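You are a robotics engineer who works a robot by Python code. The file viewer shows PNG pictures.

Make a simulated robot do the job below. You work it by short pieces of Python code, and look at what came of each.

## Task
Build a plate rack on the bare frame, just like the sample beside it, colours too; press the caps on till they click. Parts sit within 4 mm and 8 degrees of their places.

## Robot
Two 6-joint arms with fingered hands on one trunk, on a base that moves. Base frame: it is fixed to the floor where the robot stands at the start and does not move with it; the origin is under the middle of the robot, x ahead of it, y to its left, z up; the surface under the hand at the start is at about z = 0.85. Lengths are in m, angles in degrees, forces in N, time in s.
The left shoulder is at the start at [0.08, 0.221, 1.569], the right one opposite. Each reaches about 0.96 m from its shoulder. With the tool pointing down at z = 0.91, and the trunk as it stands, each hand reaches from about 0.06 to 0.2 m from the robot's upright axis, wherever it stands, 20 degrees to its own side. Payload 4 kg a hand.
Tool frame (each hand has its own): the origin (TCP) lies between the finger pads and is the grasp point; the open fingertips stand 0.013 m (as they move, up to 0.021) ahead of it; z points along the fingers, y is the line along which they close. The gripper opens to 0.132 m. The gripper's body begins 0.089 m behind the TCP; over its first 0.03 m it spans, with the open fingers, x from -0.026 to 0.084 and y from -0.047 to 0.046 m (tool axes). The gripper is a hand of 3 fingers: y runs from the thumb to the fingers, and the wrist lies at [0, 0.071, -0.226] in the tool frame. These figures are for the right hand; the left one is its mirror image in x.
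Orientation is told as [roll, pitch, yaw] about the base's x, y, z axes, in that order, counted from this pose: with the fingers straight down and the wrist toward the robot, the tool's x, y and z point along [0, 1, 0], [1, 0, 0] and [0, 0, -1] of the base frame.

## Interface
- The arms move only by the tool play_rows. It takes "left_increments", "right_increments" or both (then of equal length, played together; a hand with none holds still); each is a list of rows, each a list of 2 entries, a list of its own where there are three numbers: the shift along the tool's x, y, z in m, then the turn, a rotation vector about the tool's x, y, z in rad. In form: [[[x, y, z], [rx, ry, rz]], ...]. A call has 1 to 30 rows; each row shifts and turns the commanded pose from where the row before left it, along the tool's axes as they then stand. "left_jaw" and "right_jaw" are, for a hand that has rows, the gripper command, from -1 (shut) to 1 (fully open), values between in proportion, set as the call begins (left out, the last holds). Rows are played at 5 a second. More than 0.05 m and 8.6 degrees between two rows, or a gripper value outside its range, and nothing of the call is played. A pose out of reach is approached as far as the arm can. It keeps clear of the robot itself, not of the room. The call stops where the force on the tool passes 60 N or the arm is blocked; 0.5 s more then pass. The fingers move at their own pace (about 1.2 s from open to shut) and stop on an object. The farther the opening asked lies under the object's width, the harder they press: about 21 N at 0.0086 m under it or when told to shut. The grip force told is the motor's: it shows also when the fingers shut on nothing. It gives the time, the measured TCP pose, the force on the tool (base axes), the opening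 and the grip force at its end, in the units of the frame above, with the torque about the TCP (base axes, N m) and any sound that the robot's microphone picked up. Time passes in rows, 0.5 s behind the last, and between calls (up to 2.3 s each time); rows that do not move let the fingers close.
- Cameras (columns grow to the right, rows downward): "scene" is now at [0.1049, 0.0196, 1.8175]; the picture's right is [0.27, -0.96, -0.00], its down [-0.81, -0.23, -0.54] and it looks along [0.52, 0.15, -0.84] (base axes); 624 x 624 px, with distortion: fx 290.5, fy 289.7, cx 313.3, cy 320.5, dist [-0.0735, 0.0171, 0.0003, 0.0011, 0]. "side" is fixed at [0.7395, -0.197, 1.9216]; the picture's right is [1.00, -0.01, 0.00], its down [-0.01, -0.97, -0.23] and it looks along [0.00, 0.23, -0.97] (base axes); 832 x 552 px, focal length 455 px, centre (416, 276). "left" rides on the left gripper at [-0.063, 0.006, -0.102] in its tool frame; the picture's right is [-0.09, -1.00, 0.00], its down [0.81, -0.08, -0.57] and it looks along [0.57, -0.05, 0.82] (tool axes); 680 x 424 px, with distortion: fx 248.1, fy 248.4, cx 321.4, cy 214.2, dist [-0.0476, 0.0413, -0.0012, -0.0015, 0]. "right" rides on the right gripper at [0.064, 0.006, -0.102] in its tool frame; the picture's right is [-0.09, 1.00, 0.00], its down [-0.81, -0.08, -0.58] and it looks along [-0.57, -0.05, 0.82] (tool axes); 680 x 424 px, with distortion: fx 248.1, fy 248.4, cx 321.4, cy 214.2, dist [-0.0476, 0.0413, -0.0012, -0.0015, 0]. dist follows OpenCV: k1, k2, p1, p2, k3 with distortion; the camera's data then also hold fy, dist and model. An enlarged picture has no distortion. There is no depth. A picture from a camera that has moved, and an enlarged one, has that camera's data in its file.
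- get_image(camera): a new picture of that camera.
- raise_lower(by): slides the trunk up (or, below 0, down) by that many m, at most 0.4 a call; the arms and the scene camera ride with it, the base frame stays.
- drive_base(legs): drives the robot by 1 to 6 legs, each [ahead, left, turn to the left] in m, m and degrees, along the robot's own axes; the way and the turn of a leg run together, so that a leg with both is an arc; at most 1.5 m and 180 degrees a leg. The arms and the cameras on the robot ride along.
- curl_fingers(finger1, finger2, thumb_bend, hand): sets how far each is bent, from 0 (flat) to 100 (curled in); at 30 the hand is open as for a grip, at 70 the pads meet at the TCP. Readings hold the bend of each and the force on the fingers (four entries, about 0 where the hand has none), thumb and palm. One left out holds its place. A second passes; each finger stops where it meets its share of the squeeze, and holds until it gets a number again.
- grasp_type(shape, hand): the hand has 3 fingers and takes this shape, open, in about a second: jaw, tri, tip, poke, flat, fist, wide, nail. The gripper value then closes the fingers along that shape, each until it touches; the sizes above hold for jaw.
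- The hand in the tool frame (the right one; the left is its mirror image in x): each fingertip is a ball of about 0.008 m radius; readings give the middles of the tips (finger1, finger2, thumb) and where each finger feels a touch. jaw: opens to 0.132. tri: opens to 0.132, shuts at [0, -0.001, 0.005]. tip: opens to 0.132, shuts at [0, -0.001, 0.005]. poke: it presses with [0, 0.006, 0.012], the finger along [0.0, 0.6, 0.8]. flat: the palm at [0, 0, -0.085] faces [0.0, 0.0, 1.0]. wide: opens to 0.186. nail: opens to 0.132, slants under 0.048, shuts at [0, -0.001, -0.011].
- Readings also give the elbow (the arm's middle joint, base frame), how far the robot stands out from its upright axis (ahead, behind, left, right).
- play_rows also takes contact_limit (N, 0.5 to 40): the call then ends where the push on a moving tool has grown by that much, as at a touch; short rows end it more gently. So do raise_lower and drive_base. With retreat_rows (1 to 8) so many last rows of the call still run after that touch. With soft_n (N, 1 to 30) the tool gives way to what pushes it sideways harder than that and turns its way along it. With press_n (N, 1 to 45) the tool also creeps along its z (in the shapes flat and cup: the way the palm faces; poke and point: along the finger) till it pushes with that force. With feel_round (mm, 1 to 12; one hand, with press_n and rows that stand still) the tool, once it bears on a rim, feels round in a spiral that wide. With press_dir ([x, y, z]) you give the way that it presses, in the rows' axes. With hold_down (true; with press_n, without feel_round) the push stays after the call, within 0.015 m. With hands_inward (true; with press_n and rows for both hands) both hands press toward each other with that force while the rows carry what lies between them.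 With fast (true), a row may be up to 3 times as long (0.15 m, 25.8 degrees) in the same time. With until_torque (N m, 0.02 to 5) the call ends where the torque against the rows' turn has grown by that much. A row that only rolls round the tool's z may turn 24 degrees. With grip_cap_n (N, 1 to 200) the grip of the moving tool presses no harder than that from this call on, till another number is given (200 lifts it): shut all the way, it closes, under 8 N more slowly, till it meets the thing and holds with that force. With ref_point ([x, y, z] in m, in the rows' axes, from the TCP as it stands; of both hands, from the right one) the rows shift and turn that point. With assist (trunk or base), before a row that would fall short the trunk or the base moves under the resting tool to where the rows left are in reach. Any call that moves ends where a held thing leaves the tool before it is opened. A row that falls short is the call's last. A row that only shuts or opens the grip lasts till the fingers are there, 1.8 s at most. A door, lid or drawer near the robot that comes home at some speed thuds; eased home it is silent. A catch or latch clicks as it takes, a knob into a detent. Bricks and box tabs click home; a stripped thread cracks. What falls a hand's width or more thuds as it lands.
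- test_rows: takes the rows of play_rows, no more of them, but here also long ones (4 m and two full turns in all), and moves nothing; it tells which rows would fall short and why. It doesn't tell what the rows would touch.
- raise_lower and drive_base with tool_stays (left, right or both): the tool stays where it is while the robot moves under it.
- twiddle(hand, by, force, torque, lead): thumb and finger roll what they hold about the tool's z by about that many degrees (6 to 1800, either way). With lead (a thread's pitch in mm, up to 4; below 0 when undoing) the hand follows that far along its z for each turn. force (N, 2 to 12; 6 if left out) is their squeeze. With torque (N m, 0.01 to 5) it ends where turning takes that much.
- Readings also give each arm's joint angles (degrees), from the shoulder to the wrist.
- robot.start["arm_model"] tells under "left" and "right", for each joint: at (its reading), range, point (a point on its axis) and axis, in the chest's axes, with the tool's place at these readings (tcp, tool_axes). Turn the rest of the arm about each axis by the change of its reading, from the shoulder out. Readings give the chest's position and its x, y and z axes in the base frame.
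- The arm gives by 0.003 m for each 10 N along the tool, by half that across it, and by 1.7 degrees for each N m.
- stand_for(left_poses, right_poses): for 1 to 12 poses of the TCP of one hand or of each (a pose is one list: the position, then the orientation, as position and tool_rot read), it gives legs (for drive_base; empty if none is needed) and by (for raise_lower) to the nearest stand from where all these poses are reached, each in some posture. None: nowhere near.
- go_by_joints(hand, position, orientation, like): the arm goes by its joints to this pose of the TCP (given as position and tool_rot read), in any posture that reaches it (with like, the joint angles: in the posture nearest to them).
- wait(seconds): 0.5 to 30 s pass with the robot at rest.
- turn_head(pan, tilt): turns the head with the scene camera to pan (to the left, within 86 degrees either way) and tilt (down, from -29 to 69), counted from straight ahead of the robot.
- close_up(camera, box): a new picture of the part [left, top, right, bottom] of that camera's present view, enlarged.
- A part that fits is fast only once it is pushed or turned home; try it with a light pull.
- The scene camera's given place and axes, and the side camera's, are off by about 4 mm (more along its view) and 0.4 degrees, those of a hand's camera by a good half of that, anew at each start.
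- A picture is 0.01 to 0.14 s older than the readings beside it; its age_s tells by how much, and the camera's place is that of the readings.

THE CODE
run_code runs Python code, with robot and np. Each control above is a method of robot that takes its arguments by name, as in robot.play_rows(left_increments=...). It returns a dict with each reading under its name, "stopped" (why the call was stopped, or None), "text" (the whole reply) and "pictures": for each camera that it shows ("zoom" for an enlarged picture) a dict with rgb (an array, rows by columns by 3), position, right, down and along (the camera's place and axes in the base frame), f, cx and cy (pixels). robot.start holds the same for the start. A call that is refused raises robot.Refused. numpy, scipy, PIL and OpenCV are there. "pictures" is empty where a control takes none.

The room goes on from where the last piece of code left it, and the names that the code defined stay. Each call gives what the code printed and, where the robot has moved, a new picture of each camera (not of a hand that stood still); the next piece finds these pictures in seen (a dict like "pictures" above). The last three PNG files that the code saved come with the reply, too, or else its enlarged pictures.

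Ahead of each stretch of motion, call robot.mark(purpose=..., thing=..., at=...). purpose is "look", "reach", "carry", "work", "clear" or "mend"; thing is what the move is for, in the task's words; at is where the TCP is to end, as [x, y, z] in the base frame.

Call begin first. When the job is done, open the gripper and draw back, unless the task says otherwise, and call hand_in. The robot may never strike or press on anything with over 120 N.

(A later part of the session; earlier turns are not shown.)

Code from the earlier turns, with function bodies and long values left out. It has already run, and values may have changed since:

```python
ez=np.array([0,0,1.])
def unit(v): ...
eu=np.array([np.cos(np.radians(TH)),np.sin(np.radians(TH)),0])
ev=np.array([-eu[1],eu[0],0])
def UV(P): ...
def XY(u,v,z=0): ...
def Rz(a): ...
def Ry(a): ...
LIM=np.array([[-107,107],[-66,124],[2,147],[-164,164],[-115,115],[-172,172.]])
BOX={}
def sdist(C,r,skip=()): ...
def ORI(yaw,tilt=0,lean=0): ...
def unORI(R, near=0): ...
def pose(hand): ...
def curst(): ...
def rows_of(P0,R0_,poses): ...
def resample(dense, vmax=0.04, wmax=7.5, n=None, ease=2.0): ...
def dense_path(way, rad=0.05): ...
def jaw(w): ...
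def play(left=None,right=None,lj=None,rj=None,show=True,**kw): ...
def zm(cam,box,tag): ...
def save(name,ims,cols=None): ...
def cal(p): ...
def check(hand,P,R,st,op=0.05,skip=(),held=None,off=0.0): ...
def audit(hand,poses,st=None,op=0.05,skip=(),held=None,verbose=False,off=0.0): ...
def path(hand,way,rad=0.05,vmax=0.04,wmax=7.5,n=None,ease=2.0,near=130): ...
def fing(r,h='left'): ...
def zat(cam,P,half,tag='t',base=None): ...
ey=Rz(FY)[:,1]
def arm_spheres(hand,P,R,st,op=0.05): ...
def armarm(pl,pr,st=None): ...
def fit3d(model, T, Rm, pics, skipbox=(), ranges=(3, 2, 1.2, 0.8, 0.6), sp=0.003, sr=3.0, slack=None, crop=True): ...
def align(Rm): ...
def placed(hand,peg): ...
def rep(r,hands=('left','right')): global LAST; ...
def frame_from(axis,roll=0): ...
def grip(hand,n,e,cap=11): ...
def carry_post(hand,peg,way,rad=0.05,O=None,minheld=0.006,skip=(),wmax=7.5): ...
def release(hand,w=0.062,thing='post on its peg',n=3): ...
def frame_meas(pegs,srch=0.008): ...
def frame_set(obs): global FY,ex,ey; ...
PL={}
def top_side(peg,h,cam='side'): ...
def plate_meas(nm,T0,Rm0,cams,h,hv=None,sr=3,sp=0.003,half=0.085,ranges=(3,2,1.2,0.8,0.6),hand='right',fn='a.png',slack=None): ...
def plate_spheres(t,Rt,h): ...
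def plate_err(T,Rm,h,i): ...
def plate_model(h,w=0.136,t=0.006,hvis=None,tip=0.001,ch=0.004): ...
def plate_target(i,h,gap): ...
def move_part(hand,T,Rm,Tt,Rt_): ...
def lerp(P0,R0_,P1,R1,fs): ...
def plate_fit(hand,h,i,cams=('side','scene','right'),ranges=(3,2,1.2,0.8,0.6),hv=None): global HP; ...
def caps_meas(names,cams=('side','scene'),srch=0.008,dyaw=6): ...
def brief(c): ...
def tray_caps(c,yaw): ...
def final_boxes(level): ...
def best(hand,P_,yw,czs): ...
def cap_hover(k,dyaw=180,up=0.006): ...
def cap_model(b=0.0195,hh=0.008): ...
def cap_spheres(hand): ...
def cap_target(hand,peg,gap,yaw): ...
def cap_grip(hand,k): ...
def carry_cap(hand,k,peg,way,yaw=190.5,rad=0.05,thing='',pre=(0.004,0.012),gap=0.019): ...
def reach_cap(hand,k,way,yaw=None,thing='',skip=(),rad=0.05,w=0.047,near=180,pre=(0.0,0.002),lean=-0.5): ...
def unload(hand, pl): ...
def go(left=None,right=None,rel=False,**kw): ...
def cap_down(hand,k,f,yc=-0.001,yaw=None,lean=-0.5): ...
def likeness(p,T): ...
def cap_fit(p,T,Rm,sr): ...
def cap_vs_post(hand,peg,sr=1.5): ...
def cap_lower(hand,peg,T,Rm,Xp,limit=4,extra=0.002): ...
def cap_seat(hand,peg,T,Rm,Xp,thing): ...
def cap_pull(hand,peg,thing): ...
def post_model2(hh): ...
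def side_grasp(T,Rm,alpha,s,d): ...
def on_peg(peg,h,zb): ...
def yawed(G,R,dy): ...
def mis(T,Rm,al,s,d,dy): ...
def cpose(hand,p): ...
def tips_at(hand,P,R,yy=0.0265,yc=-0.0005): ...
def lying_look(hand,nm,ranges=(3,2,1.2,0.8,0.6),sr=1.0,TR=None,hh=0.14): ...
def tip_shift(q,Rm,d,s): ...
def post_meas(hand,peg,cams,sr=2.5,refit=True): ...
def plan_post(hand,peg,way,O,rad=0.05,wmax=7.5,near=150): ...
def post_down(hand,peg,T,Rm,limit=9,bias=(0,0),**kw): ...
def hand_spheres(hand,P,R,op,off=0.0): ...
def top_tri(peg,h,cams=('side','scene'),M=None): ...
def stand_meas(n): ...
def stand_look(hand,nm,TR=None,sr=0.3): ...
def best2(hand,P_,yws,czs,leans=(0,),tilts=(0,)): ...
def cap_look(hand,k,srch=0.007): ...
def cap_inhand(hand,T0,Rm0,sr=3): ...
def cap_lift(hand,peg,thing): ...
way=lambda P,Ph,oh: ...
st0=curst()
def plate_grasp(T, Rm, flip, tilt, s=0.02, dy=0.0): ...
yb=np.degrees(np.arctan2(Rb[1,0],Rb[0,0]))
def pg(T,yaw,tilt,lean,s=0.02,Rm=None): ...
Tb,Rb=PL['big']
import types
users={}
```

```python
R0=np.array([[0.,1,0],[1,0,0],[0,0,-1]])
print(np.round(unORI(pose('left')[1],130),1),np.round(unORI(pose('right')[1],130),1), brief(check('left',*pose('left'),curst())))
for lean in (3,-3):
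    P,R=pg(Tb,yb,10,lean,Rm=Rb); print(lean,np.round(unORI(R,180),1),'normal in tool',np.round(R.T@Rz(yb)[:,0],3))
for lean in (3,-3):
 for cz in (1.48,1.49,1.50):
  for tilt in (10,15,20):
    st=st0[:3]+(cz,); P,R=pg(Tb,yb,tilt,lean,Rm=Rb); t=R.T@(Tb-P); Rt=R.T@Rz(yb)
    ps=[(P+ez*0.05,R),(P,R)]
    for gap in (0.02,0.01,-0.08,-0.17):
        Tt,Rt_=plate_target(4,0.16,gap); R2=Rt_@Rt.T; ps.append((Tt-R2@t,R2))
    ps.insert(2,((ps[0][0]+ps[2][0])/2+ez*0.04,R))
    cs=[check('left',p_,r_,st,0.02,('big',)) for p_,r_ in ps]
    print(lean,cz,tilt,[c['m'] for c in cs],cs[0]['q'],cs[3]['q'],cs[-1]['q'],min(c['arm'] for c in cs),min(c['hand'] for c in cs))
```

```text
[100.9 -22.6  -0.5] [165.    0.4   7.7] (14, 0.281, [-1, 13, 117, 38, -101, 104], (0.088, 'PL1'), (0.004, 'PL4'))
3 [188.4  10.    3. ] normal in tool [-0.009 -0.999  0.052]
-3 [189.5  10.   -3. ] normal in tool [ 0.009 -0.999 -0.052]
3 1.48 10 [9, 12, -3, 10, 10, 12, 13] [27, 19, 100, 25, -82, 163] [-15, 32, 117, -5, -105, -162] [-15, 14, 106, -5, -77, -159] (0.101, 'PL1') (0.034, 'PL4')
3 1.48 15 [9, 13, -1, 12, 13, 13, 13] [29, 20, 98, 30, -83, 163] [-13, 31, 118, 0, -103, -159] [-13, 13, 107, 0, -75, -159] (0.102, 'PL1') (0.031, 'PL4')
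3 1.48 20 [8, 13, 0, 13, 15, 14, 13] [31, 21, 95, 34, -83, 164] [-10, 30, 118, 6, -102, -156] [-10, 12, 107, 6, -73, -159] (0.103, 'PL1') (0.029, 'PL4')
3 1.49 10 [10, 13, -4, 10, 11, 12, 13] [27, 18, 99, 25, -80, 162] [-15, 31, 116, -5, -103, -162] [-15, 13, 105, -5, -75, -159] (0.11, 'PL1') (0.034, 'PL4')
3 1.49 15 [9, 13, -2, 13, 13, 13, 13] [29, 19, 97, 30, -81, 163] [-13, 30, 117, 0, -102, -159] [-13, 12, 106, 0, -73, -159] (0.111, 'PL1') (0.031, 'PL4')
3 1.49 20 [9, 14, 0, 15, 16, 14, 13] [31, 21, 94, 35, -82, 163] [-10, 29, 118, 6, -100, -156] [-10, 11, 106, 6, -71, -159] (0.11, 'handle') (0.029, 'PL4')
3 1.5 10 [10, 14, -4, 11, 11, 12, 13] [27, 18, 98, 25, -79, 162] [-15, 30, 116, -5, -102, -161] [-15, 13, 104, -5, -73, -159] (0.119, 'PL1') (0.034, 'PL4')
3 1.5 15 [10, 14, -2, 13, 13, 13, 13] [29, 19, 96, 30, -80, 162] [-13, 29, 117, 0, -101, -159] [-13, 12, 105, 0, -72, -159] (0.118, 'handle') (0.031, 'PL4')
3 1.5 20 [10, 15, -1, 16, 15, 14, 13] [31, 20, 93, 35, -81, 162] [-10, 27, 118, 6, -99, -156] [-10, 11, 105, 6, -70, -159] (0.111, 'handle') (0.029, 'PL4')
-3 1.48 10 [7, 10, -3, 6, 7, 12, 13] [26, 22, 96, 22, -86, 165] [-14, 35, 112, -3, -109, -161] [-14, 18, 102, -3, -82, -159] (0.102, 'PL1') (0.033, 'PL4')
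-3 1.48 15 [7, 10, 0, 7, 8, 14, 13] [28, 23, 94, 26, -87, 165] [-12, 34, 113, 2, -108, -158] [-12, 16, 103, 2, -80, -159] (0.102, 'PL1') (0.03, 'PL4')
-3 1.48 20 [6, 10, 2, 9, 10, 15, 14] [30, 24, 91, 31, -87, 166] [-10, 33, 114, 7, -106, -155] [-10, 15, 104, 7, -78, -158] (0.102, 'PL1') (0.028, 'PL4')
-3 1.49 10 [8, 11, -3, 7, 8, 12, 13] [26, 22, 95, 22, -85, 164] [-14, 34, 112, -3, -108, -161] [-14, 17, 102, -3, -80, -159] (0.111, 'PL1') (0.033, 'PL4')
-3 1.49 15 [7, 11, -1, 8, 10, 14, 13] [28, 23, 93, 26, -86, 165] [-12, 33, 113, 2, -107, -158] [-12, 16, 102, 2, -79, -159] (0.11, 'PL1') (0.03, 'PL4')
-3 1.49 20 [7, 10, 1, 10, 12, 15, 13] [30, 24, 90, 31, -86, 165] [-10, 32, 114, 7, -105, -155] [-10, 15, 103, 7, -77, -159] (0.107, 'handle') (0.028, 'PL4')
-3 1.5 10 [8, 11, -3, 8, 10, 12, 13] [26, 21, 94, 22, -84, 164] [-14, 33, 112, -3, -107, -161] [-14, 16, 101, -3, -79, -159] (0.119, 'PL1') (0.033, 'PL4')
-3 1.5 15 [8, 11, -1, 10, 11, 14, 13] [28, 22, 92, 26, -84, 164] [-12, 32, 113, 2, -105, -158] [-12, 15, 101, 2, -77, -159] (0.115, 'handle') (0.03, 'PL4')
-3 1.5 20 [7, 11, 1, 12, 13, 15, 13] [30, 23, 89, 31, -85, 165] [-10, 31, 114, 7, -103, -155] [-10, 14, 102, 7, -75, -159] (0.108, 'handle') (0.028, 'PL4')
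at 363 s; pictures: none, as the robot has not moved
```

```python
st=curst()
for lean in (0,-1):
  for tilt in (-30,-33):
    P,R=pg(Tb,yb,tilt,lean,Rm=Rb); t=R.T@(Tb-P)
    Rt=R.T@(Rz(yb)@Ry(-3.5-lean*1.0))
    ps=[(P+ez*0.05,R),(P,R)]
    for gap in (0.02,0.01,-0.08,-0.17):
        Tt,Rt_=plate_target(4,0.16,gap); R2=Rt_@Rt.T; ps.append((Tt-R2@t,R2))
    ps.insert(2,((ps[0][0]+ps[2][0])/2+ez*0.04,R))
    cs=[check('right',p_,r_,st,0.02,('big',)) for p_,r_ in ps]
    print(lean,tilt,np.round(Rt[:,0],3),[c['spare'] for c in cs],[c.get('m') for c in cs],cs[0].get('q'),cs[3]['q'],cs[-1]['q'],min(c['arm'] for c in cs),min(c['hand'] for c in cs))
Pp,Rp=pg(Tb,yb,-32,0,Rm=Rb)
pr_keys=[(Pp,Rp),(Pp+ez*0.05,Rp),(Pp+ez*0.12,Rp),(np.array([0.74,0.2,1.2]),Rp),(np.array([0.75,0.1,1.22]),Rp),(np.array([0.77,-0.04,1.22]),Rp),(np.array([0.77,-0.04,1.05]),Rp)]
out=[]; Pl=pose('left')[0]
for u in np.arange(0.5,0.92,0.05):
  for v in np.arange(0.1,0.38,0.04):
    for z in (1.06,1.11,1.16):
      for yaw in (100,120,140,165):
        for tl in (-22,-35):
          P=XY(u,v,z); R=ORI(yaw,tl,0); c=check('left',P,R,st,0.05)
          if not c['ok'] or c['m']<6 or c['arm'][0]<0.05 or c['hand'][0]<0.04: continue
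          aa=armarm([(P,R)],pr_keys,st)
          if aa>0.03: out.append((round(np.linalg.norm(P-Pl)+abs(yaw-100)*0.002,3),round(u,2),round(v,2),z,yaw,tl,aa,c['m'],c['arm'],c['hand']))
out.sort()
for o in out[:12]: print(o)
print(sorted(out,key=lambda o:-o[6])[:5])
```

```text
0 -30 [-0.031 -0.998 -0.053] [0.028, 0.014, 0.163, 0.232, 0.232, 0.223, 0.199] [42, 32, 31, 12, 14, 25, 24] [-49, 54, 44, -16, -52, -117] [-21, 40, 107, 11, -103, -144] [-21, 22, 99, 11, -78, -148] (0.071, 's1') (0.019, 'PR4')
0 -33 [-0.033 -0.998 -0.051] [0.034, 0.018, 0.168, 0.235, 0.235, 0.225, 0.2] [45, 36, 32, 14, 15, 26, 24] [-48, 51, 47, -13, -50, -117] [-20, 39, 108, 13, -101, -142] [-20, 22, 100, 14, -76, -148] (0.071, 's1') (0.015, 'PR4')
-1 -30 [-0.031 -0.998 -0.053] [0.026, 0.012, 0.16, 0.232, 0.232, 0.223, 0.199] [41, 31, 30, 12, 14, 25, 24] [-49, 54, 43, -15, -52, -118] [-21, 40, 107, 11, -103, -144] [-21, 23, 99, 11, -78, -148] (0.071, 's1') (0.019, 'PR4')
-1 -33 [-0.033 -0.998 -0.051] [0.032, 0.017, 0.165, 0.235, 0.235, 0.225, 0.199] [44, 35, 32, 14, 15, 27, 24] [-48, 52, 46, -13, -51, -117] [-20, 39, 108, 13, -101, -142] [-20, 22, 100, 14, -76, -148] (0.071, 's1') (0.015, 'PR4')
(np.float64(0.277), np.float64(0.65), np.float64(0.14), 1.06, 120, -35, 0.031, 12, (0.122, 'handle'), (0.094, 'big'))
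(np.float64(0.301), np.float64(0.6), np.float64(0.14), 1.06, 120, -35, 0.063, 6, (0.09, 'handle'), (0.106, 'handle'))
(np.float64(0.335), np.float64(0.6), np.float64(0.18), 1.06, 120, -35, 0.079, 9, (0.06, 'handle'), (0.076, 'handle'))
(np.float64(0.338), np.float64(0.9), np.float64(0.22), 1.11, 100, -22, 0.046, 6, (0.102, 'lwall'), (0.079, 'sill'))
(np.float64(0.341), np.float64(0.6), np.float64(0.14), 1.06, 140, -22, 0.043, 6, (0.129, 'handle'), (0.134, 'big'))
(np.float64(0.35), np.float64(0.9), np.float64(0.22), 1.16, 100, -35, 0.049, 9, (0.103, 'lwall'), (0.08, 'sill'))
(np.float64(0.351), np.float64(0.65), np.float64(0.22), 1.06, 120, -35, 0.04, 10, (0.058, 'door'), (0.074, 'door'))
(np.float64(0.37), np.float64(0.9), np.float64(0.26), 1.06, 100, -35, 0.047, 16, (0.063, 'lwall'), (0.079, 'lwall'))
(np.float64(0.37), np.float64(0.9), np.float64(0.26), 1.06, 100, -22, 0.06, 11, (0.062, 'lwall'), (0.068, 'sill'))
(np.float64(0.371), np.float64(0.85), np.float64(0.22), 1.16, 120, -22, 0.033, 7, (0.114, 'handle'), (0.128, 'sill'))
(np.float64(0.374), np.float64(0.9), np.float64(0.26), 1.11, 100, -35, 0.06, 12, (0.063, 'lwall'), (0.079, 'lwall'))
(np.float64(0.374), np.float64(0.9), np.float64(0.26), 1.11, 100, -22, 0.068, 6, (0.062, 'lwall'), (0.078, 'lwall'))
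[(np.float64(0.57), np.float64(0.65), np.float64(0.34), 1.16, 165, -22, 0.126, 7, (0.058, 'door'), (0.061, 'lwall')), (np.float64(0.562), np.float64(0.7), np.float64(0.34), 1.16, 165, -22, 0.124, 11, (0.064, 'handle'), (0.061, 'lwall')), (np.float64(0.513), np.float64(0.8), np.float64(0.34), 1.16, 140, -22, 0.12, 12, (0.053, 'lwall'), (0.059, 'lwall')), (np.float64(0.509), np.float64(0.75), np.float64(0.34), 1.16, 140, -22, 0.119, 7, (0.05, 'handle'), (0.059, 'lwall')), (np.float64(0.57), np.float64(0.65), np.float64(0.34), 1.16, 165, -35, 0.117, 17, (0.07, 'door'), (0.07, 'lwall'))]
at 363 s; pictures: none, as the robot has not moved
```

```python
Pp,Rp=pg(Tb,yb,-32,0,Rm=Rb); op_=tuple(unORI(Rp,189))
def both_paths():
    P,R=pose('left')
    L=path('left',[(P+ez*0.06,(100.9,-22.6,0)),(XY(0.81,0.08,1.115),(110,-24,0)),(XY(0.84,0.29,1.125),(122,-25,0))],rad=0.035,vmax=0.04,ease=3,near=110)
    Rr=path('right',[(np.array([0.80,-0.15,1.15]),(176,-15,4)),(np.array([0.755,0.10,1.14]),(187,-30,0)),(Pp+ez*0.09+np.array([0.003,-0.03,0]),op_),(Pp+ez*0.045,op_)],rad=0.05,vmax=0.042,ease=3,near=170)
    Rr=[pose('right')]*1+Rr; n=max(len(L),len(Rr)); return L+[L[-1]]*(n-len(L)),Rr+[Rr[-1]]*(n-len(Rr))
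L,Rr=both_paths(); print(len(L))
audit('left',L[2:],op=0.06); audit('right',Rr,op=0.047); print([armarm([a],[b]) for a,b in zip(L,Rr)]); print(armarm([L[-1]],pr_keys))
print(robot.test_rows(left_increments=rows_of(*pose('left'),L),right_increments=rows_of(*pose('right'),Rr))['text'])
print(robot.test_rows(right_increments=rows_of(*pose('right'),Rr+[(Pp,Rp)]))['text'])
```

```text
20
left {'n': 18, 'bad': [], 'spare': 0.147, 'm': (6, 1, [5, 21, 118, 42, -109, 108]), 'arm': (0.073, 'PL1', 0), 'hand': (0.025, 'PL4', 0)}
right {'n': 20, 'bad': [], 'spare': 0.031, 'm': (8, 0, [-6, 26, 117, -21, -98, -164]), 'arm': (0.057, 's2', 0), 'hand': (0.026, 'big', 19)}
[0.266, 0.256, 0.246, 0.252, 0.252, 0.251, 0.252, 0.253, 0.255, 0.257, 0.256, 0.237, 0.217, 0.197, 0.171, 0.14, 0.114, 0.101, 0.097, 0.097]
0.065
every row is in reach
left fingertips at the last pose, as now bent (base frame): [[0.784, 0.447, 1.125], [0.765, 0.436, 1.115], [0.801, 0.397, 1.121]]
right fingertips at the last pose, as now bent (base frame): [[0.697, 0.276, 1.034], [0.694, 0.296, 1.047], [0.758, 0.295, 1.042]]
right hand would fall short: row 14, 15, 16, 17, 18, 19, 20, 21 (row 14: the arm would meet the other arm; short by 0.008 m and 0.0 degrees; the last pose is in reach with the trunk moved by -0.2 m; with assist the robot looks for a place from which the rows are in reach)
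right fingertips at the last pose, as now bent (base frame): [[0.697, 0.276, 0.989], [0.694, 0.296, 1.002], [0.758, 0.295, 0.997]]
at 363 s; pictures: scene, side
```

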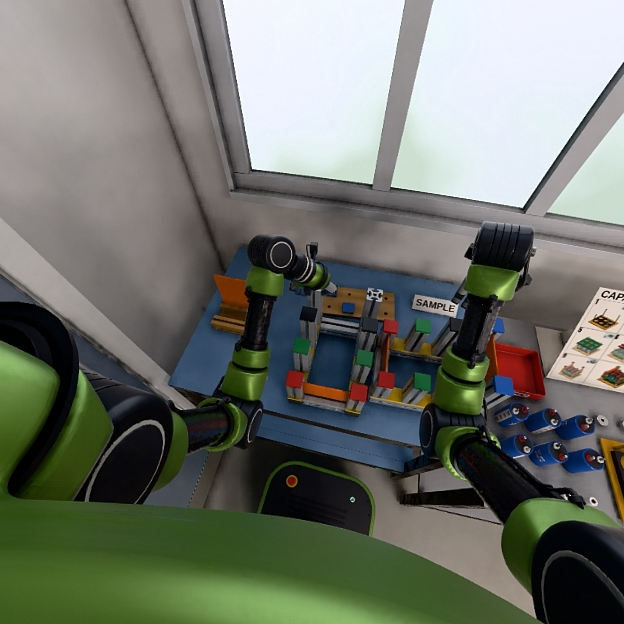

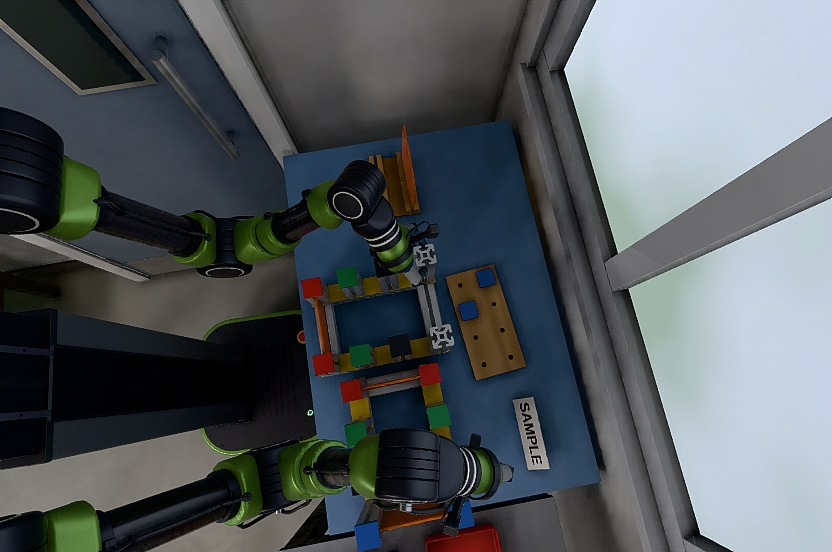

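```python
tx=robot.test_rows(left_increments=rows_of(*pose('left'),L+[L[-1]]),right_increments=rows_of(*pose('right'),Rr+[(Pp,Rp)]))['text']; print(tx)
Hs=[(a,b) for a,b in hand_spheres('right',Pp,Rp,0.022) if (Rp.T@(a-Pp))[2]<-0.07]; print('hand body to plate',sdist(np.array([a for a,b in Hs]),np.array([b for a,b in Hs])))
if 'every row' in tx and release('left',0.060,thing='tall post on the far left peg',n=2):
    L,Rr=both_paths()
    robot.mark(purpose='reach',thing='big plate (left hand draws back from the post)',at=Pp.tolist())
    r=go(left=L,right=Rr,rj=jaw(0.026))
    save('b.png',[top_side('L4',0.17),top_side('R4',0.17)])
```

```text
every row is in reach
left fingertips at the last pose, as now bent (base frame): [[0.784, 0.447, 1.125], [0.765, 0.436, 1.115], [0.801, 0.397, 1.121]]
right fingertips at the last pose, as now bent (base frame): [[0.697, 0.276, 0.989], [0.694, 0.296, 1.002], [0.758, 0.295, 0.997]]
hand body to plate (0.042, 'big')
t 364.6 stop: None | chest z 1.4287
  left [0.7487 0.0401 1.0539] ori [100.9 -22.6  -0.4] F [-0.8, 0.4, 0.9] M [-0.01, 0.0, 0.03] w 0.0595 g 0.0 q [  -1   12  118   38 -102  104]
  bend [52.0, 52.0, 52.0] ff [0.0, 0.0, 0.1, 0.1, 0.0, 0.0] tips [[-0.012, 0.0387, 0.0061], [0.0115, 0.0362, 0.0053], [0.0004, -0.0389, 0.0039]] touch None
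  free
t 369.8 stop: None | chest z 1.4291
  left [0.7876 0.4189 1.1239] ori [121.8 -24.6   0. ] F [1.0, 0.6, -0.3] M [-0.01, -0.03, -0.03] w 0.0596 g 0.1 q [  35   39   87   45 -104   91]
  right [0.726  0.2906 1.0442] ori [189.  -31.8   0. ] F [1.1, 0.1, 0.3] M [-0.01, -0.01, -0.03] w 0.0257 g 0.0 q [ -49   52   47  -15  -51 -117]
L4 side off along/across [0.2 1. ] yaw -0.00 score 5.86
R4 side off along/across [-0.02  0.55] yaw 0.18 score 5.75
at 370 s; pictures: scene, right, left, side, b.png
```

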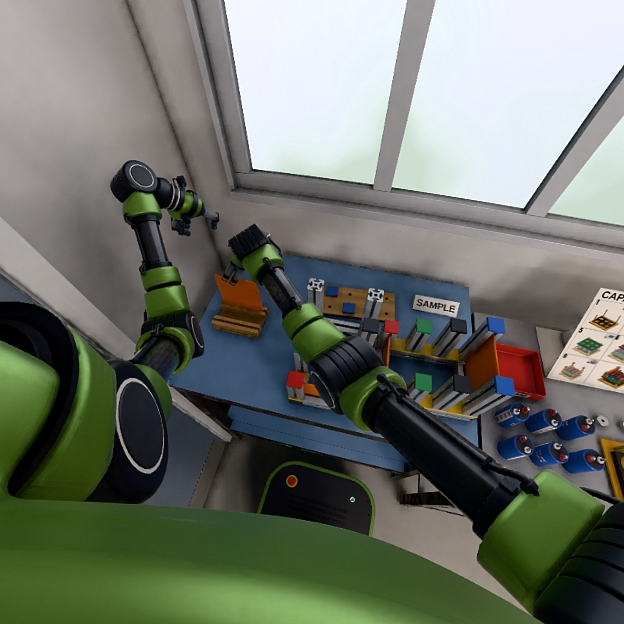

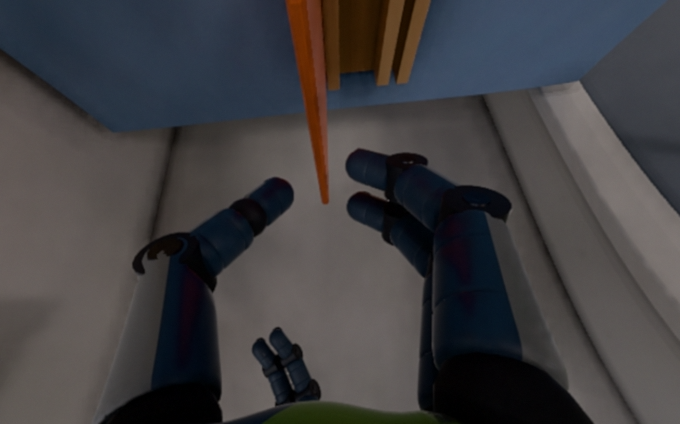

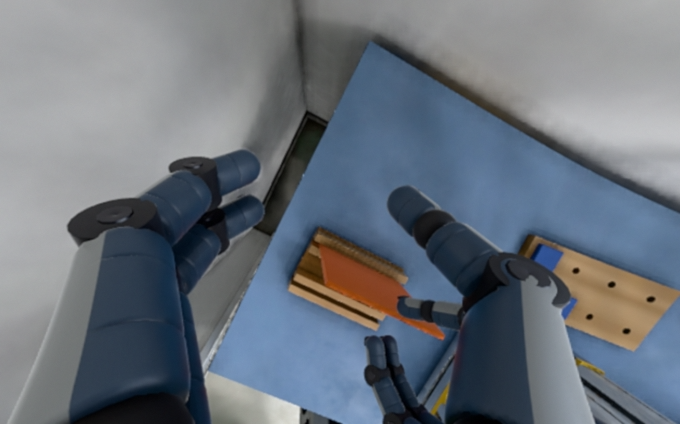

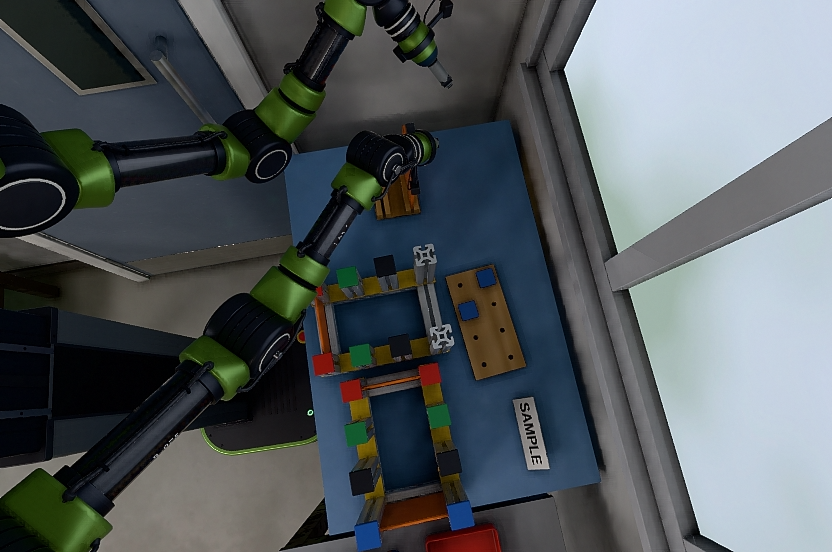

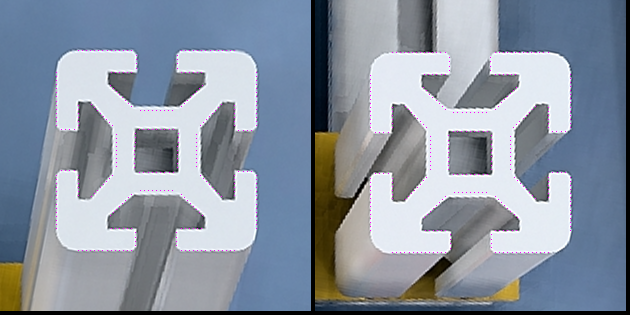

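```python
pr_=cal(zm('right',[130,0,550,262],'t')); Pc,Rc=cpose('right',pr_)
pics=[pr_,cal(zat('scene',Tb-ez*0.06,0.095)),cal(zat('left',Tb-ez*0.05,0.11))]
T1,R1,ims=fit3d(plate_model(0.16,hvis=0.12),Tb,Rb,pics,('big',),sr=1,sp=0.003,ranges=(3,2,1.2,0.8,0.6),slack=[0.003,0.0004,0.003]); save('a.png',ims)
print(T1,np.round(R1,3),'pose',pose('right')[0],Pc)
T2,R2,ims=fit3d(plate_model(0.16,hvis=0.12),Tb,Rb,pics[:1],('big',),sr=0.3,sp=0.003,ranges=(3,2,1.2,0.8,0.6),slack=[1e-5]); save('b.png',ims); print(T2,'in tool',Rc.T@(T2-Pc),'normal dist of TCP',(Pc-T2)@Rz(yb)[:,0])
```

```text
  fit n [163, 136, 189] median mm 0.06 shifts [[0.2, -0.2, -1.0], [-0.1, 0.0, 0.0], [2.1, -0.9, 1.8]]
[0.7264 0.2891 1.0208] [[ 0.987 -0.158  0.033]
 [ 0.158  0.987  0.004]
 [-0.033  0.001  0.999]] pose [0.726  0.2906 1.0442] [0.7268 0.2902 1.0453]
  fit n [163] median mm 0.02 shifts [[-0.0, 0.0, 0.0]]
[0.7267 0.2896 1.0178] in tool [0.0149 0.0002 0.0231] normal dist of TCP 0.00021202828295894944
at 370 s; pictures: a.png, b.png
```

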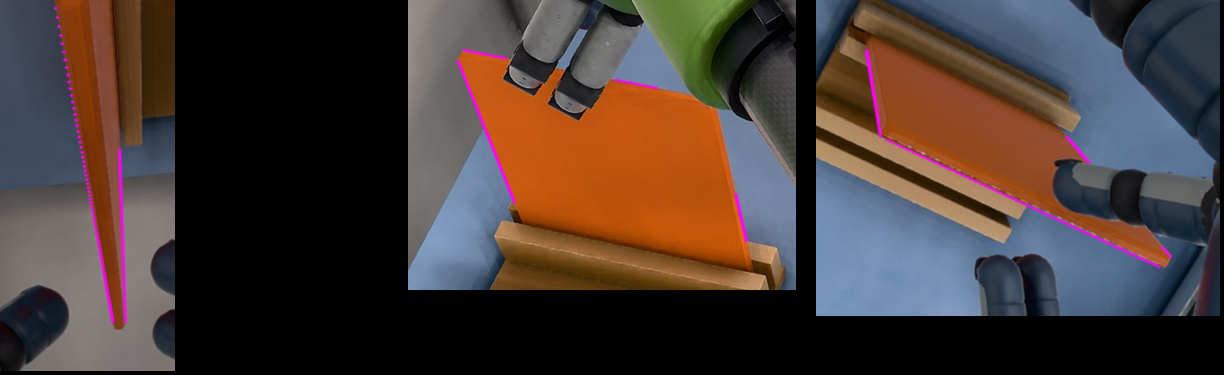

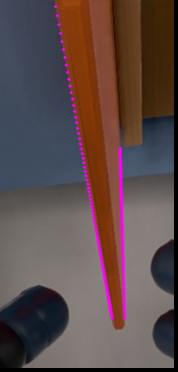

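```python
P,R=pose('right'); d=-ez*0.0445-eu*0.0005-ev*0.002
r=go(right=[(P+d*s,R) for s in (0.15,0.45,0.75,0.93,1.0)]); fing(r,'right')
if max(r['right_finger forces'])<0.8 and not r['stopped']:
    P,R=pose('right'); r=play(right=[(P,R)]*3,rj=-1,grip_cap_n=200); fing(r,'right')
    pr_=cal(zm('right',[130,0,550,262],'t')); Pc,Rc=cpose('right',pr_)
    pics=[pr_,cal(zat('scene',Tb-ez*0.06,0.095)),cal(zat('left',Tb-ez*0.05,0.11))]
    T1,R1,ims=fit3d(plate_model(0.16,hvis=0.12),T1,R1,pics,('big',),sr=2,sp=0.003,ranges=(3,2,1.2,0.8,0.6),slack=[0.003,0.0004,0.003]); save('a.png',ims)
    P,R=pose('right'); HP=('big',R.T@(T1-P),R.T@R1); print(T1,np.round(R1,3),np.round(HP[1],4),np.round(HP[2][:,0],3))
```

```text
t 372.0 stop: None | chest z 1.4291
  right [0.7279 0.2865 1.0005] ori [189.1 -31.9   0.1] F [-0.4, 0.3, -0.5] M [0.03, 0.01, -0.02] w 0.0257 g 0.1 q [ -48   51   41  -16  -44 -114]
  bend [62.0, 62.0, 62.0] ff [0.1, 0.1, 0.1, 0.0, 0.0, 0.0] tips [[0.0121, 0.0208, 0.0052], [-0.0122, 0.0212, 0.005], [-0.0003, -0.0217, 0.0041]] touch None
t 373.9 stop: None | chest z 1.429
  right [0.7261 0.2856 0.9985] ori [188.9 -31.8  -0.1] F [-0.3, 0.4, 0.1] M [-0.01, 0.05, 0.03] w 0.0021 g 20.8 q [ -48   51   41  -16  -44 -115]
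  bend [70.0, 70.0, 69.0] ff [11.0, 9.5, 0.0, 0.0, 20.1, 0.1] tips [[0.0129, 0.0081, 0.0049], [-0.0118, 0.0077, 0.0048], [0.0, -0.0087, 0.0036]] touch [[0.0123, 0.0037, 0.0051], [-0.0111, 0.0034, 0.0045], [0.0002, -0.0033, 0.0029]]
  fit n [147, 120, 196] median mm 0.04 shifts [[-0.8, 1.6, -0.6], [-0.0, -0.0, -0.0], [2.2, -0.8, 0.7]]
[0.7271 0.2894 1.0204] [[ 0.987 -0.156  0.037]
 [ 0.156  0.988  0.006]
 [-0.038  0.     0.999]] [-0.0146 -0.0016 -0.0167] [ 0.019 -0.999  0.031]
at 374 s; pictures: scene, right, side, a.png
```

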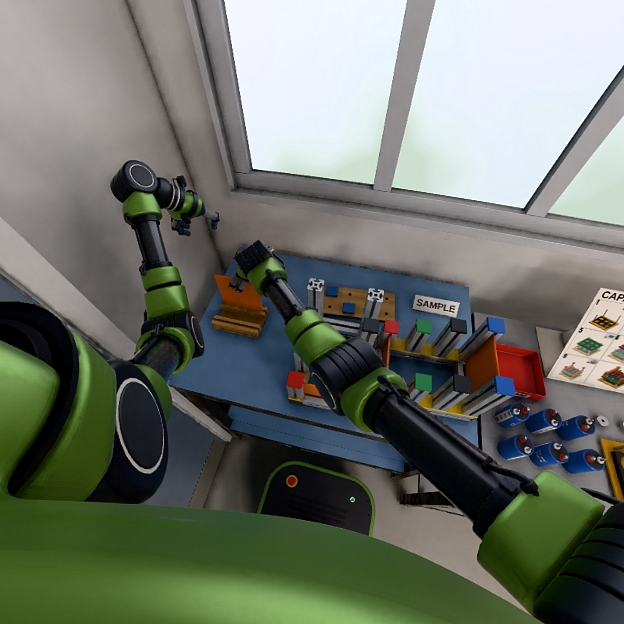

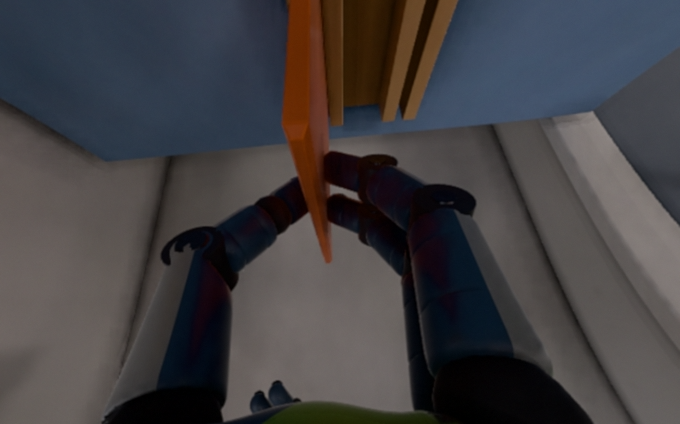

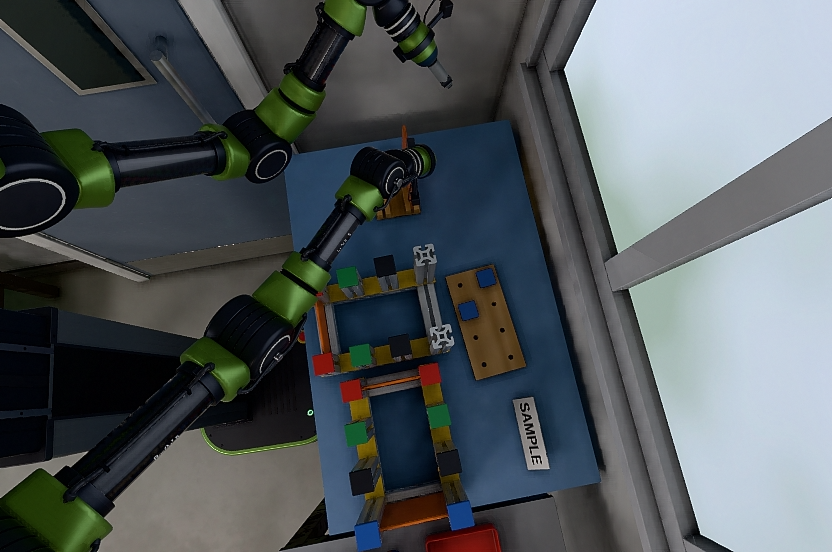

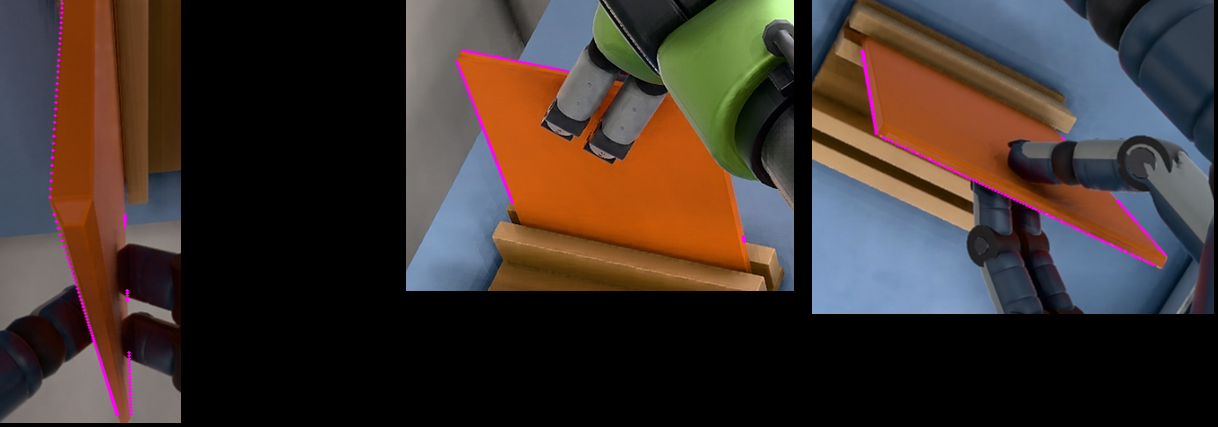

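```python
P,R=pose('right')
g=np.array([0,-0.0004,0.0044]); off=HP[2].T@(HP[1]-g); off[0]=0
n_=unit(np.array([0.003,-0.998,-0.055])); up=unit(HP[2][:,2]-n_*(HP[2][:,2]@n_)); Rt=np.c_[n_,np.cross(up,n_),up]; t=g+Rt@off
HPp=('big',t,Rt); print(np.round(off,4),np.round(t,4))
Tt,Rt_=plate_target(4,0.16,0.016); Rh=Rt_@Rt.T; Ph=Tt-Rh@t; oh=tuple(unORI(Rh,189)); o0=tuple(unORI(R,189)); print(Ph,np.round(oh,1))
upv=R1[:,2]
pl=[(P+upv*s,R) for s in (0.004,0.012,0.026)]
pl+=resample(dense_path([(P+upv*0.026,o0),(P+upv*0.11,o0),(np.array([0.742,0.215,Ph[2]+0.012]),oh),(Ph+ey*0.04+ez*0.012,oh),(Ph,oh)],0.05),0.036,7.5,None,2.0)
hs=plate_spheres(t,Rt,0.16)
o=audit('right',pl[3:],op=0.003,skip=('big',),held=hs); print(armarm([pose('left')],pl))
A=arm_spheres('left',*pose('left'),curst()); AC=np.array([a for a,b in A]); AR=np.array([b for a,b in A])
for p_,r_ in pl:
    C=p_+hs[0]@r_.T; print(np.round(p_,3),np.round(unORI(r_,189),1),sdist(C,hs[1],('big',)),round(float((np.linalg.norm(C[:,None]-AC[None],axis=2)-AR[None]).min()),3))
```

```text
[0.     0.0013 0.0257] [-0.0147  0.0007 -0.0167]
[ 0.7722 -0.0399  1.2259] [190.6 -31.9  -3. ]
right {'n': 16, 'bad': [], 'spare': 0.027, 'm': (15, 14, [-20, 39, 107, 13, -100, -144]), 'arm': (0.078, 's1', 15), 'hand': (0.091, 'PL4', 0), 'held': (0.006, 'holder', 0)}
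0.076
[0.726 0.286 1.002] [188.9 -31.8  -0.1] (-0.021, 'holder') 0.128
[0.727 0.286 1.01 ] [188.9 -31.8  -0.1] (-0.016, 'holder') 0.122
[0.727 0.286 1.024] [188.9 -31.8  -0.1] (-0.003, 'holder') 0.113
[0.727 0.286 1.033] [188.9 -31.8  -0.1] (0.006, 'holder') 0.109
[0.728 0.286 1.059] [188.9 -31.8  -0.1] (0.032, 'holder') 0.096
[0.73  0.283 1.093] [189.  -31.8  -0.2] (0.066, 'holder') 0.081
[0.732 0.274 1.126] [189.2 -31.8  -0.6] (0.099, 'holder') 0.065
[0.735 0.26  1.156] [189.6 -31.8  -1.2] (0.129, 'holder') 0.051
[0.737 0.243 1.186] [189.9 -31.9  -1.9] (0.116, 'PL4') 0.048
[0.74  0.224 1.214] [190.3 -31.9  -2.5] (0.097, 'PL4') 0.062
[0.744 0.196 1.233] [190.5 -31.9  -2.9] (0.073, 'PL4') 0.087
[0.748 0.163 1.238] [190.6 -31.9  -3. ] (0.045, 'PL4') 0.12
[0.751 0.129 1.238] [190.6 -31.9  -3. ] (0.027, 'PL4') 0.154
[0.755 0.095 1.238] [190.6 -31.9  -3. ] (0.026, 'PL4') 0.188
[0.758 0.061 1.238] [190.6 -31.9  -3. ] (0.026, 'PL4') 0.221
[0.762 0.027 1.237] [190.6 -31.9  -3. ] (0.026, 'PL4') 0.255
[ 0.767 -0.007  1.234] [190.6 -31.9  -3. ] (0.022, 'PL4') 0.277
[ 0.771 -0.032  1.228] [190.6 -31.9  -3. ] (0.017, 'PL4') 0.292
[ 0.772 -0.04   1.226] [190.6 -31.9  -3. ] (0.014, 'PR4') 0.298
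at 374 s; pictures: none, as the robot has not moved
```

```python
robot.mark(purpose='carry',thing='big plate into the slots of the tall posts',at=(Ph-ez*0.186).tolist())
r=go(right=pl); fing(r,'right'); BOX.pop('big',None); HP=HPp
T,Rm=plate_fit('right',0.16,4,ranges=(6,4,3,2,1.2,0.8,0.6)); print(np.round(HP[1],4),np.round(HP[2][:,0],3))
```

```text
t 378.7 stop: None | chest z 1.4291
  right [ 0.7728 -0.0393  1.227 ] ori [190.9 -31.9  -2.7] F [0.2, 0.5, -0.6] M [-0.02, 0.01, 0.0] w 0.002 g 20.8 q [ -20   38  109   14 -101 -144]
  bend [70.0, 70.0, 69.0] ff [10.2, 10.8, 0.0, 0.1, 20.9, 0.0] tips [[0.0129, 0.0081, 0.0049], [-0.0118, 0.0077, 0.0048], [0.0001, -0.0079, 0.0026]] touch [[0.0123, 0.0028, 0.0051], [-0.0113, 0.0032, 0.0043], [0.0002, -0.0032, 0.0036]]
  fit n [166, 336, 100] median mm 0.10 shifts [[0.1, -0.0, -0.0], [-0.3, -0.0, -0.0], [3.5, 0.5, -0.1]]
  lower corners off (along,across,up): L [ 1.88 -0.18 16.45] R [-0.82  0.29 16.4 ] rot [ 0.01 -0.81 -1.23]
[-0.014   0.003  -0.0163] [ 0.016 -0.997 -0.074]
at 379 s; pictures: scene, right, side, a.png
```

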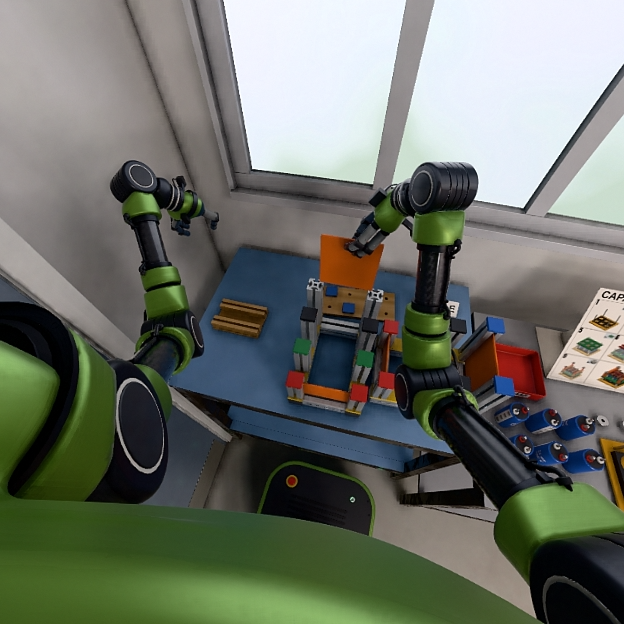

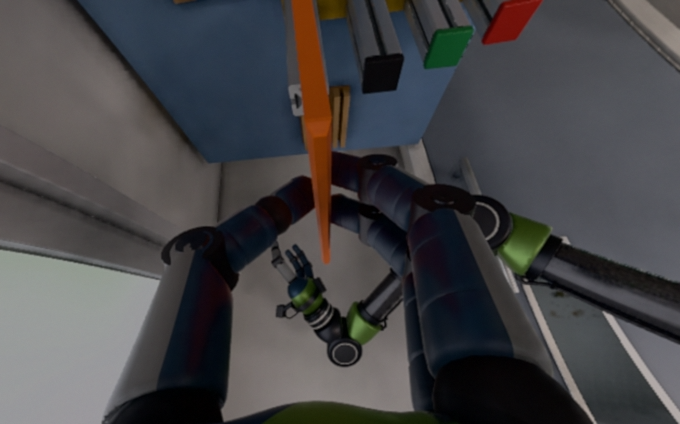

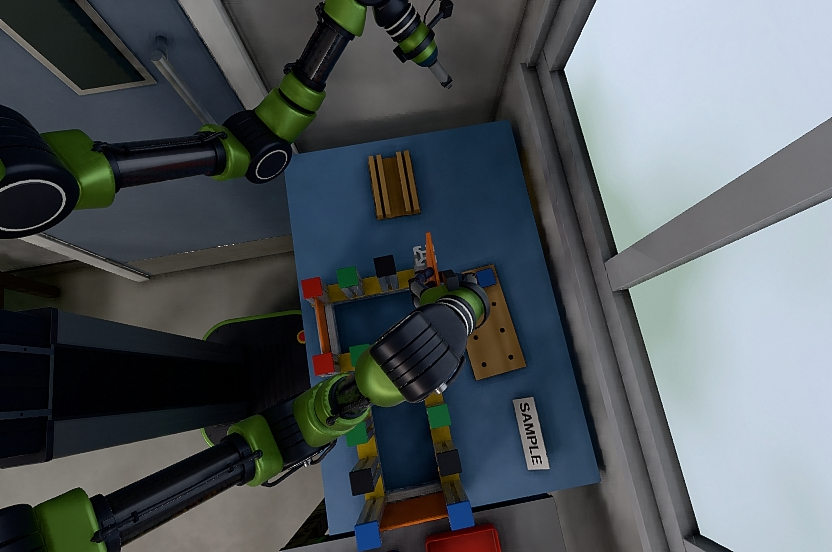

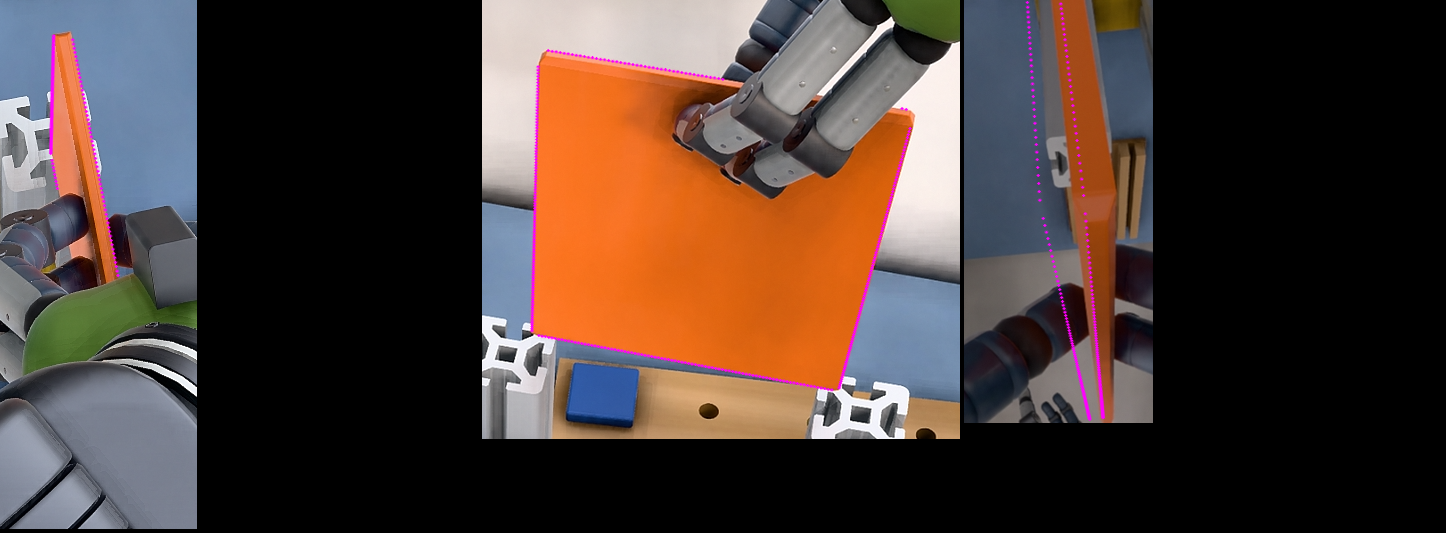

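```python
HP=HPp
T,Rm=plate_fit('right',0.16,4,cams=('side','scene'),ranges=(4,3,2,1.2,0.8,0.6)); print(np.round(HP[1],4),np.round(HP[2][:,0],3))
pr_=cal(zm('right',[130,0,550,262],'t')); Pc,Rc=cpose('right',pr_); print(Pc-pose('right')[0])
T2,R2,ims=fit3d(plate_model(0.16),Pc+Rc@HPp[1],Rc@HPp[2],[pr_],('big',),sr=2,sp=0.002,ranges=(1.5,1.2,0.8,0.6),slack=[1e-5]); save('b.png',ims); plate_err(T2,R2,0.16,4); print(np.round(Rc.T@(T2-Pc),4),np.round(Rc.T@R2[:,0],3))
T,Rm=plate_fit('right',0.16,4,ranges=(1.5,1.2,0.8,0.6)); print(np.round(HP[1],4),np.round(HP[2][:,0],3))
```

```text
fit n [166, 337] median mm 0.12 shifts [[0.1, 0.0, 0.0], [-0.3, -0.0, -0.0]]
  lower corners off (along,across,up): L [ 1.86 -0.4  16.47] R [-0.98  0.08 16.61] rot [-0.07 -0.8  -1.29]
[-0.014   0.0031 -0.0164] [ 0.017 -0.997 -0.075]
[-0.0023 -0.      0.0007]
  fit n [153] median mm 0.18 shifts [[-0.0, -0.0, -0.0]]
  lower corners off (along,across,up): L [ 4.22 -1.25 16.53] R [ 3.89 -0.8  18.11] rot [-0.67 -2.28 -0.22]
[-0.0144  0.0013 -0.0163] [-0.012 -0.996 -0.086]
  fit n [166, 337, 229] median mm 0.10 shifts [[0.1, -0.0, 0.0], [-0.4, 0.0, 0.0], [-1.0, 0.1, -0.5]]
  lower corners off (along,across,up): L [ 1.76 -0.34 16.43] R [-0.8   0.13 16.44] rot [-0.01 -0.8  -1.17]
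[-0.0139  0.003  -0.0163] [ 0.016 -0.997 -0.073]
at 379 s; pictures: b.png, a.png
```

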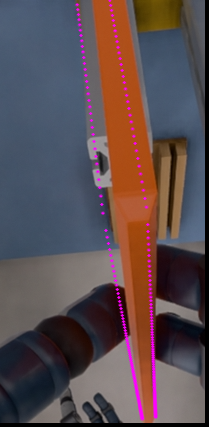

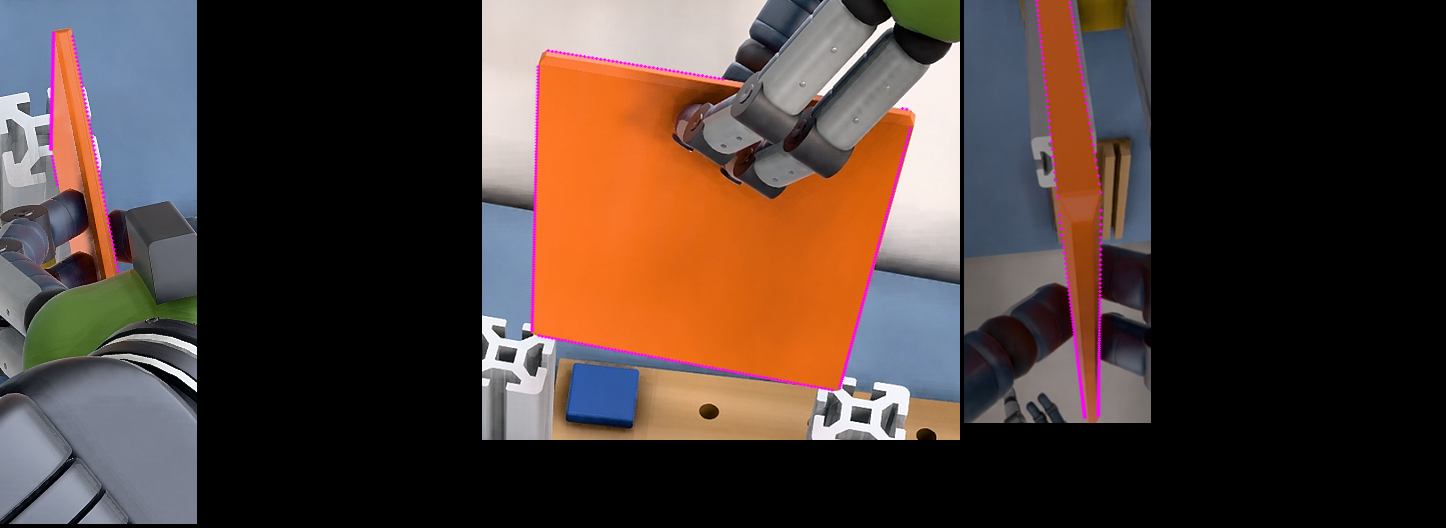

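```python
Tt,Rt_=plate_target(4,0.16,0.016); P1,R1_=move_part('right',T,Rm,Tt,Rt_); P,R=pose('right'); print(P1-P,np.round(unORI(R1_,189),1))
pl=[(P1-ez*d,R1_) for d in (0.002,0.006,0.011,0.015,0.019,0.023,0.028)]
r=go(right=pl,contact_limit=4); fing(r,'right')
T,Rm=plate_fit('right',0.16,4,cams=('side','scene'),ranges=(2,1.2,0.8,0.6),hv=0.14)
```

```text
[ 0.0015  0.0004 -0.0005] [191.5 -31.9  -3.7]
t 380.6 stop: None | chest z 1.4291
  right [ 0.7719 -0.0401  1.1985] ori [191.3 -32.2  -3.7] F [1.4, 0.6, -1.7] M [-0.03, -0.02, 0.02] w 0.002 g 21.1 q [ -19   35  108   15  -97 -146]
  bend [70.0, 70.0, 69.0] ff [10.4, 10.6, 0.1, 0.0, 20.9, 0.1] tips [[0.0115, 0.0084, 0.0047], [-0.0118, 0.0077, 0.0048], [0.0001, -0.0079, 0.0026]] touch [[0.0122, 0.0031, 0.0051], [-0.0112, 0.0035, 0.0043], [-0.0008, -0.0037, 0.0038]]
  fit n [114, 227] median mm 0.16 shifts [[0.1, 0.0, 0.0], [-0.2, 0.0, -0.0]]
  lower corners off (along,across,up): L [ -2.94   0.73 -11.92] R [ -5.31   1.2  -12.84] rot [ 0.4   0.87 -1.09]
at 381 s; pictures: scene, right, side, a.png
```

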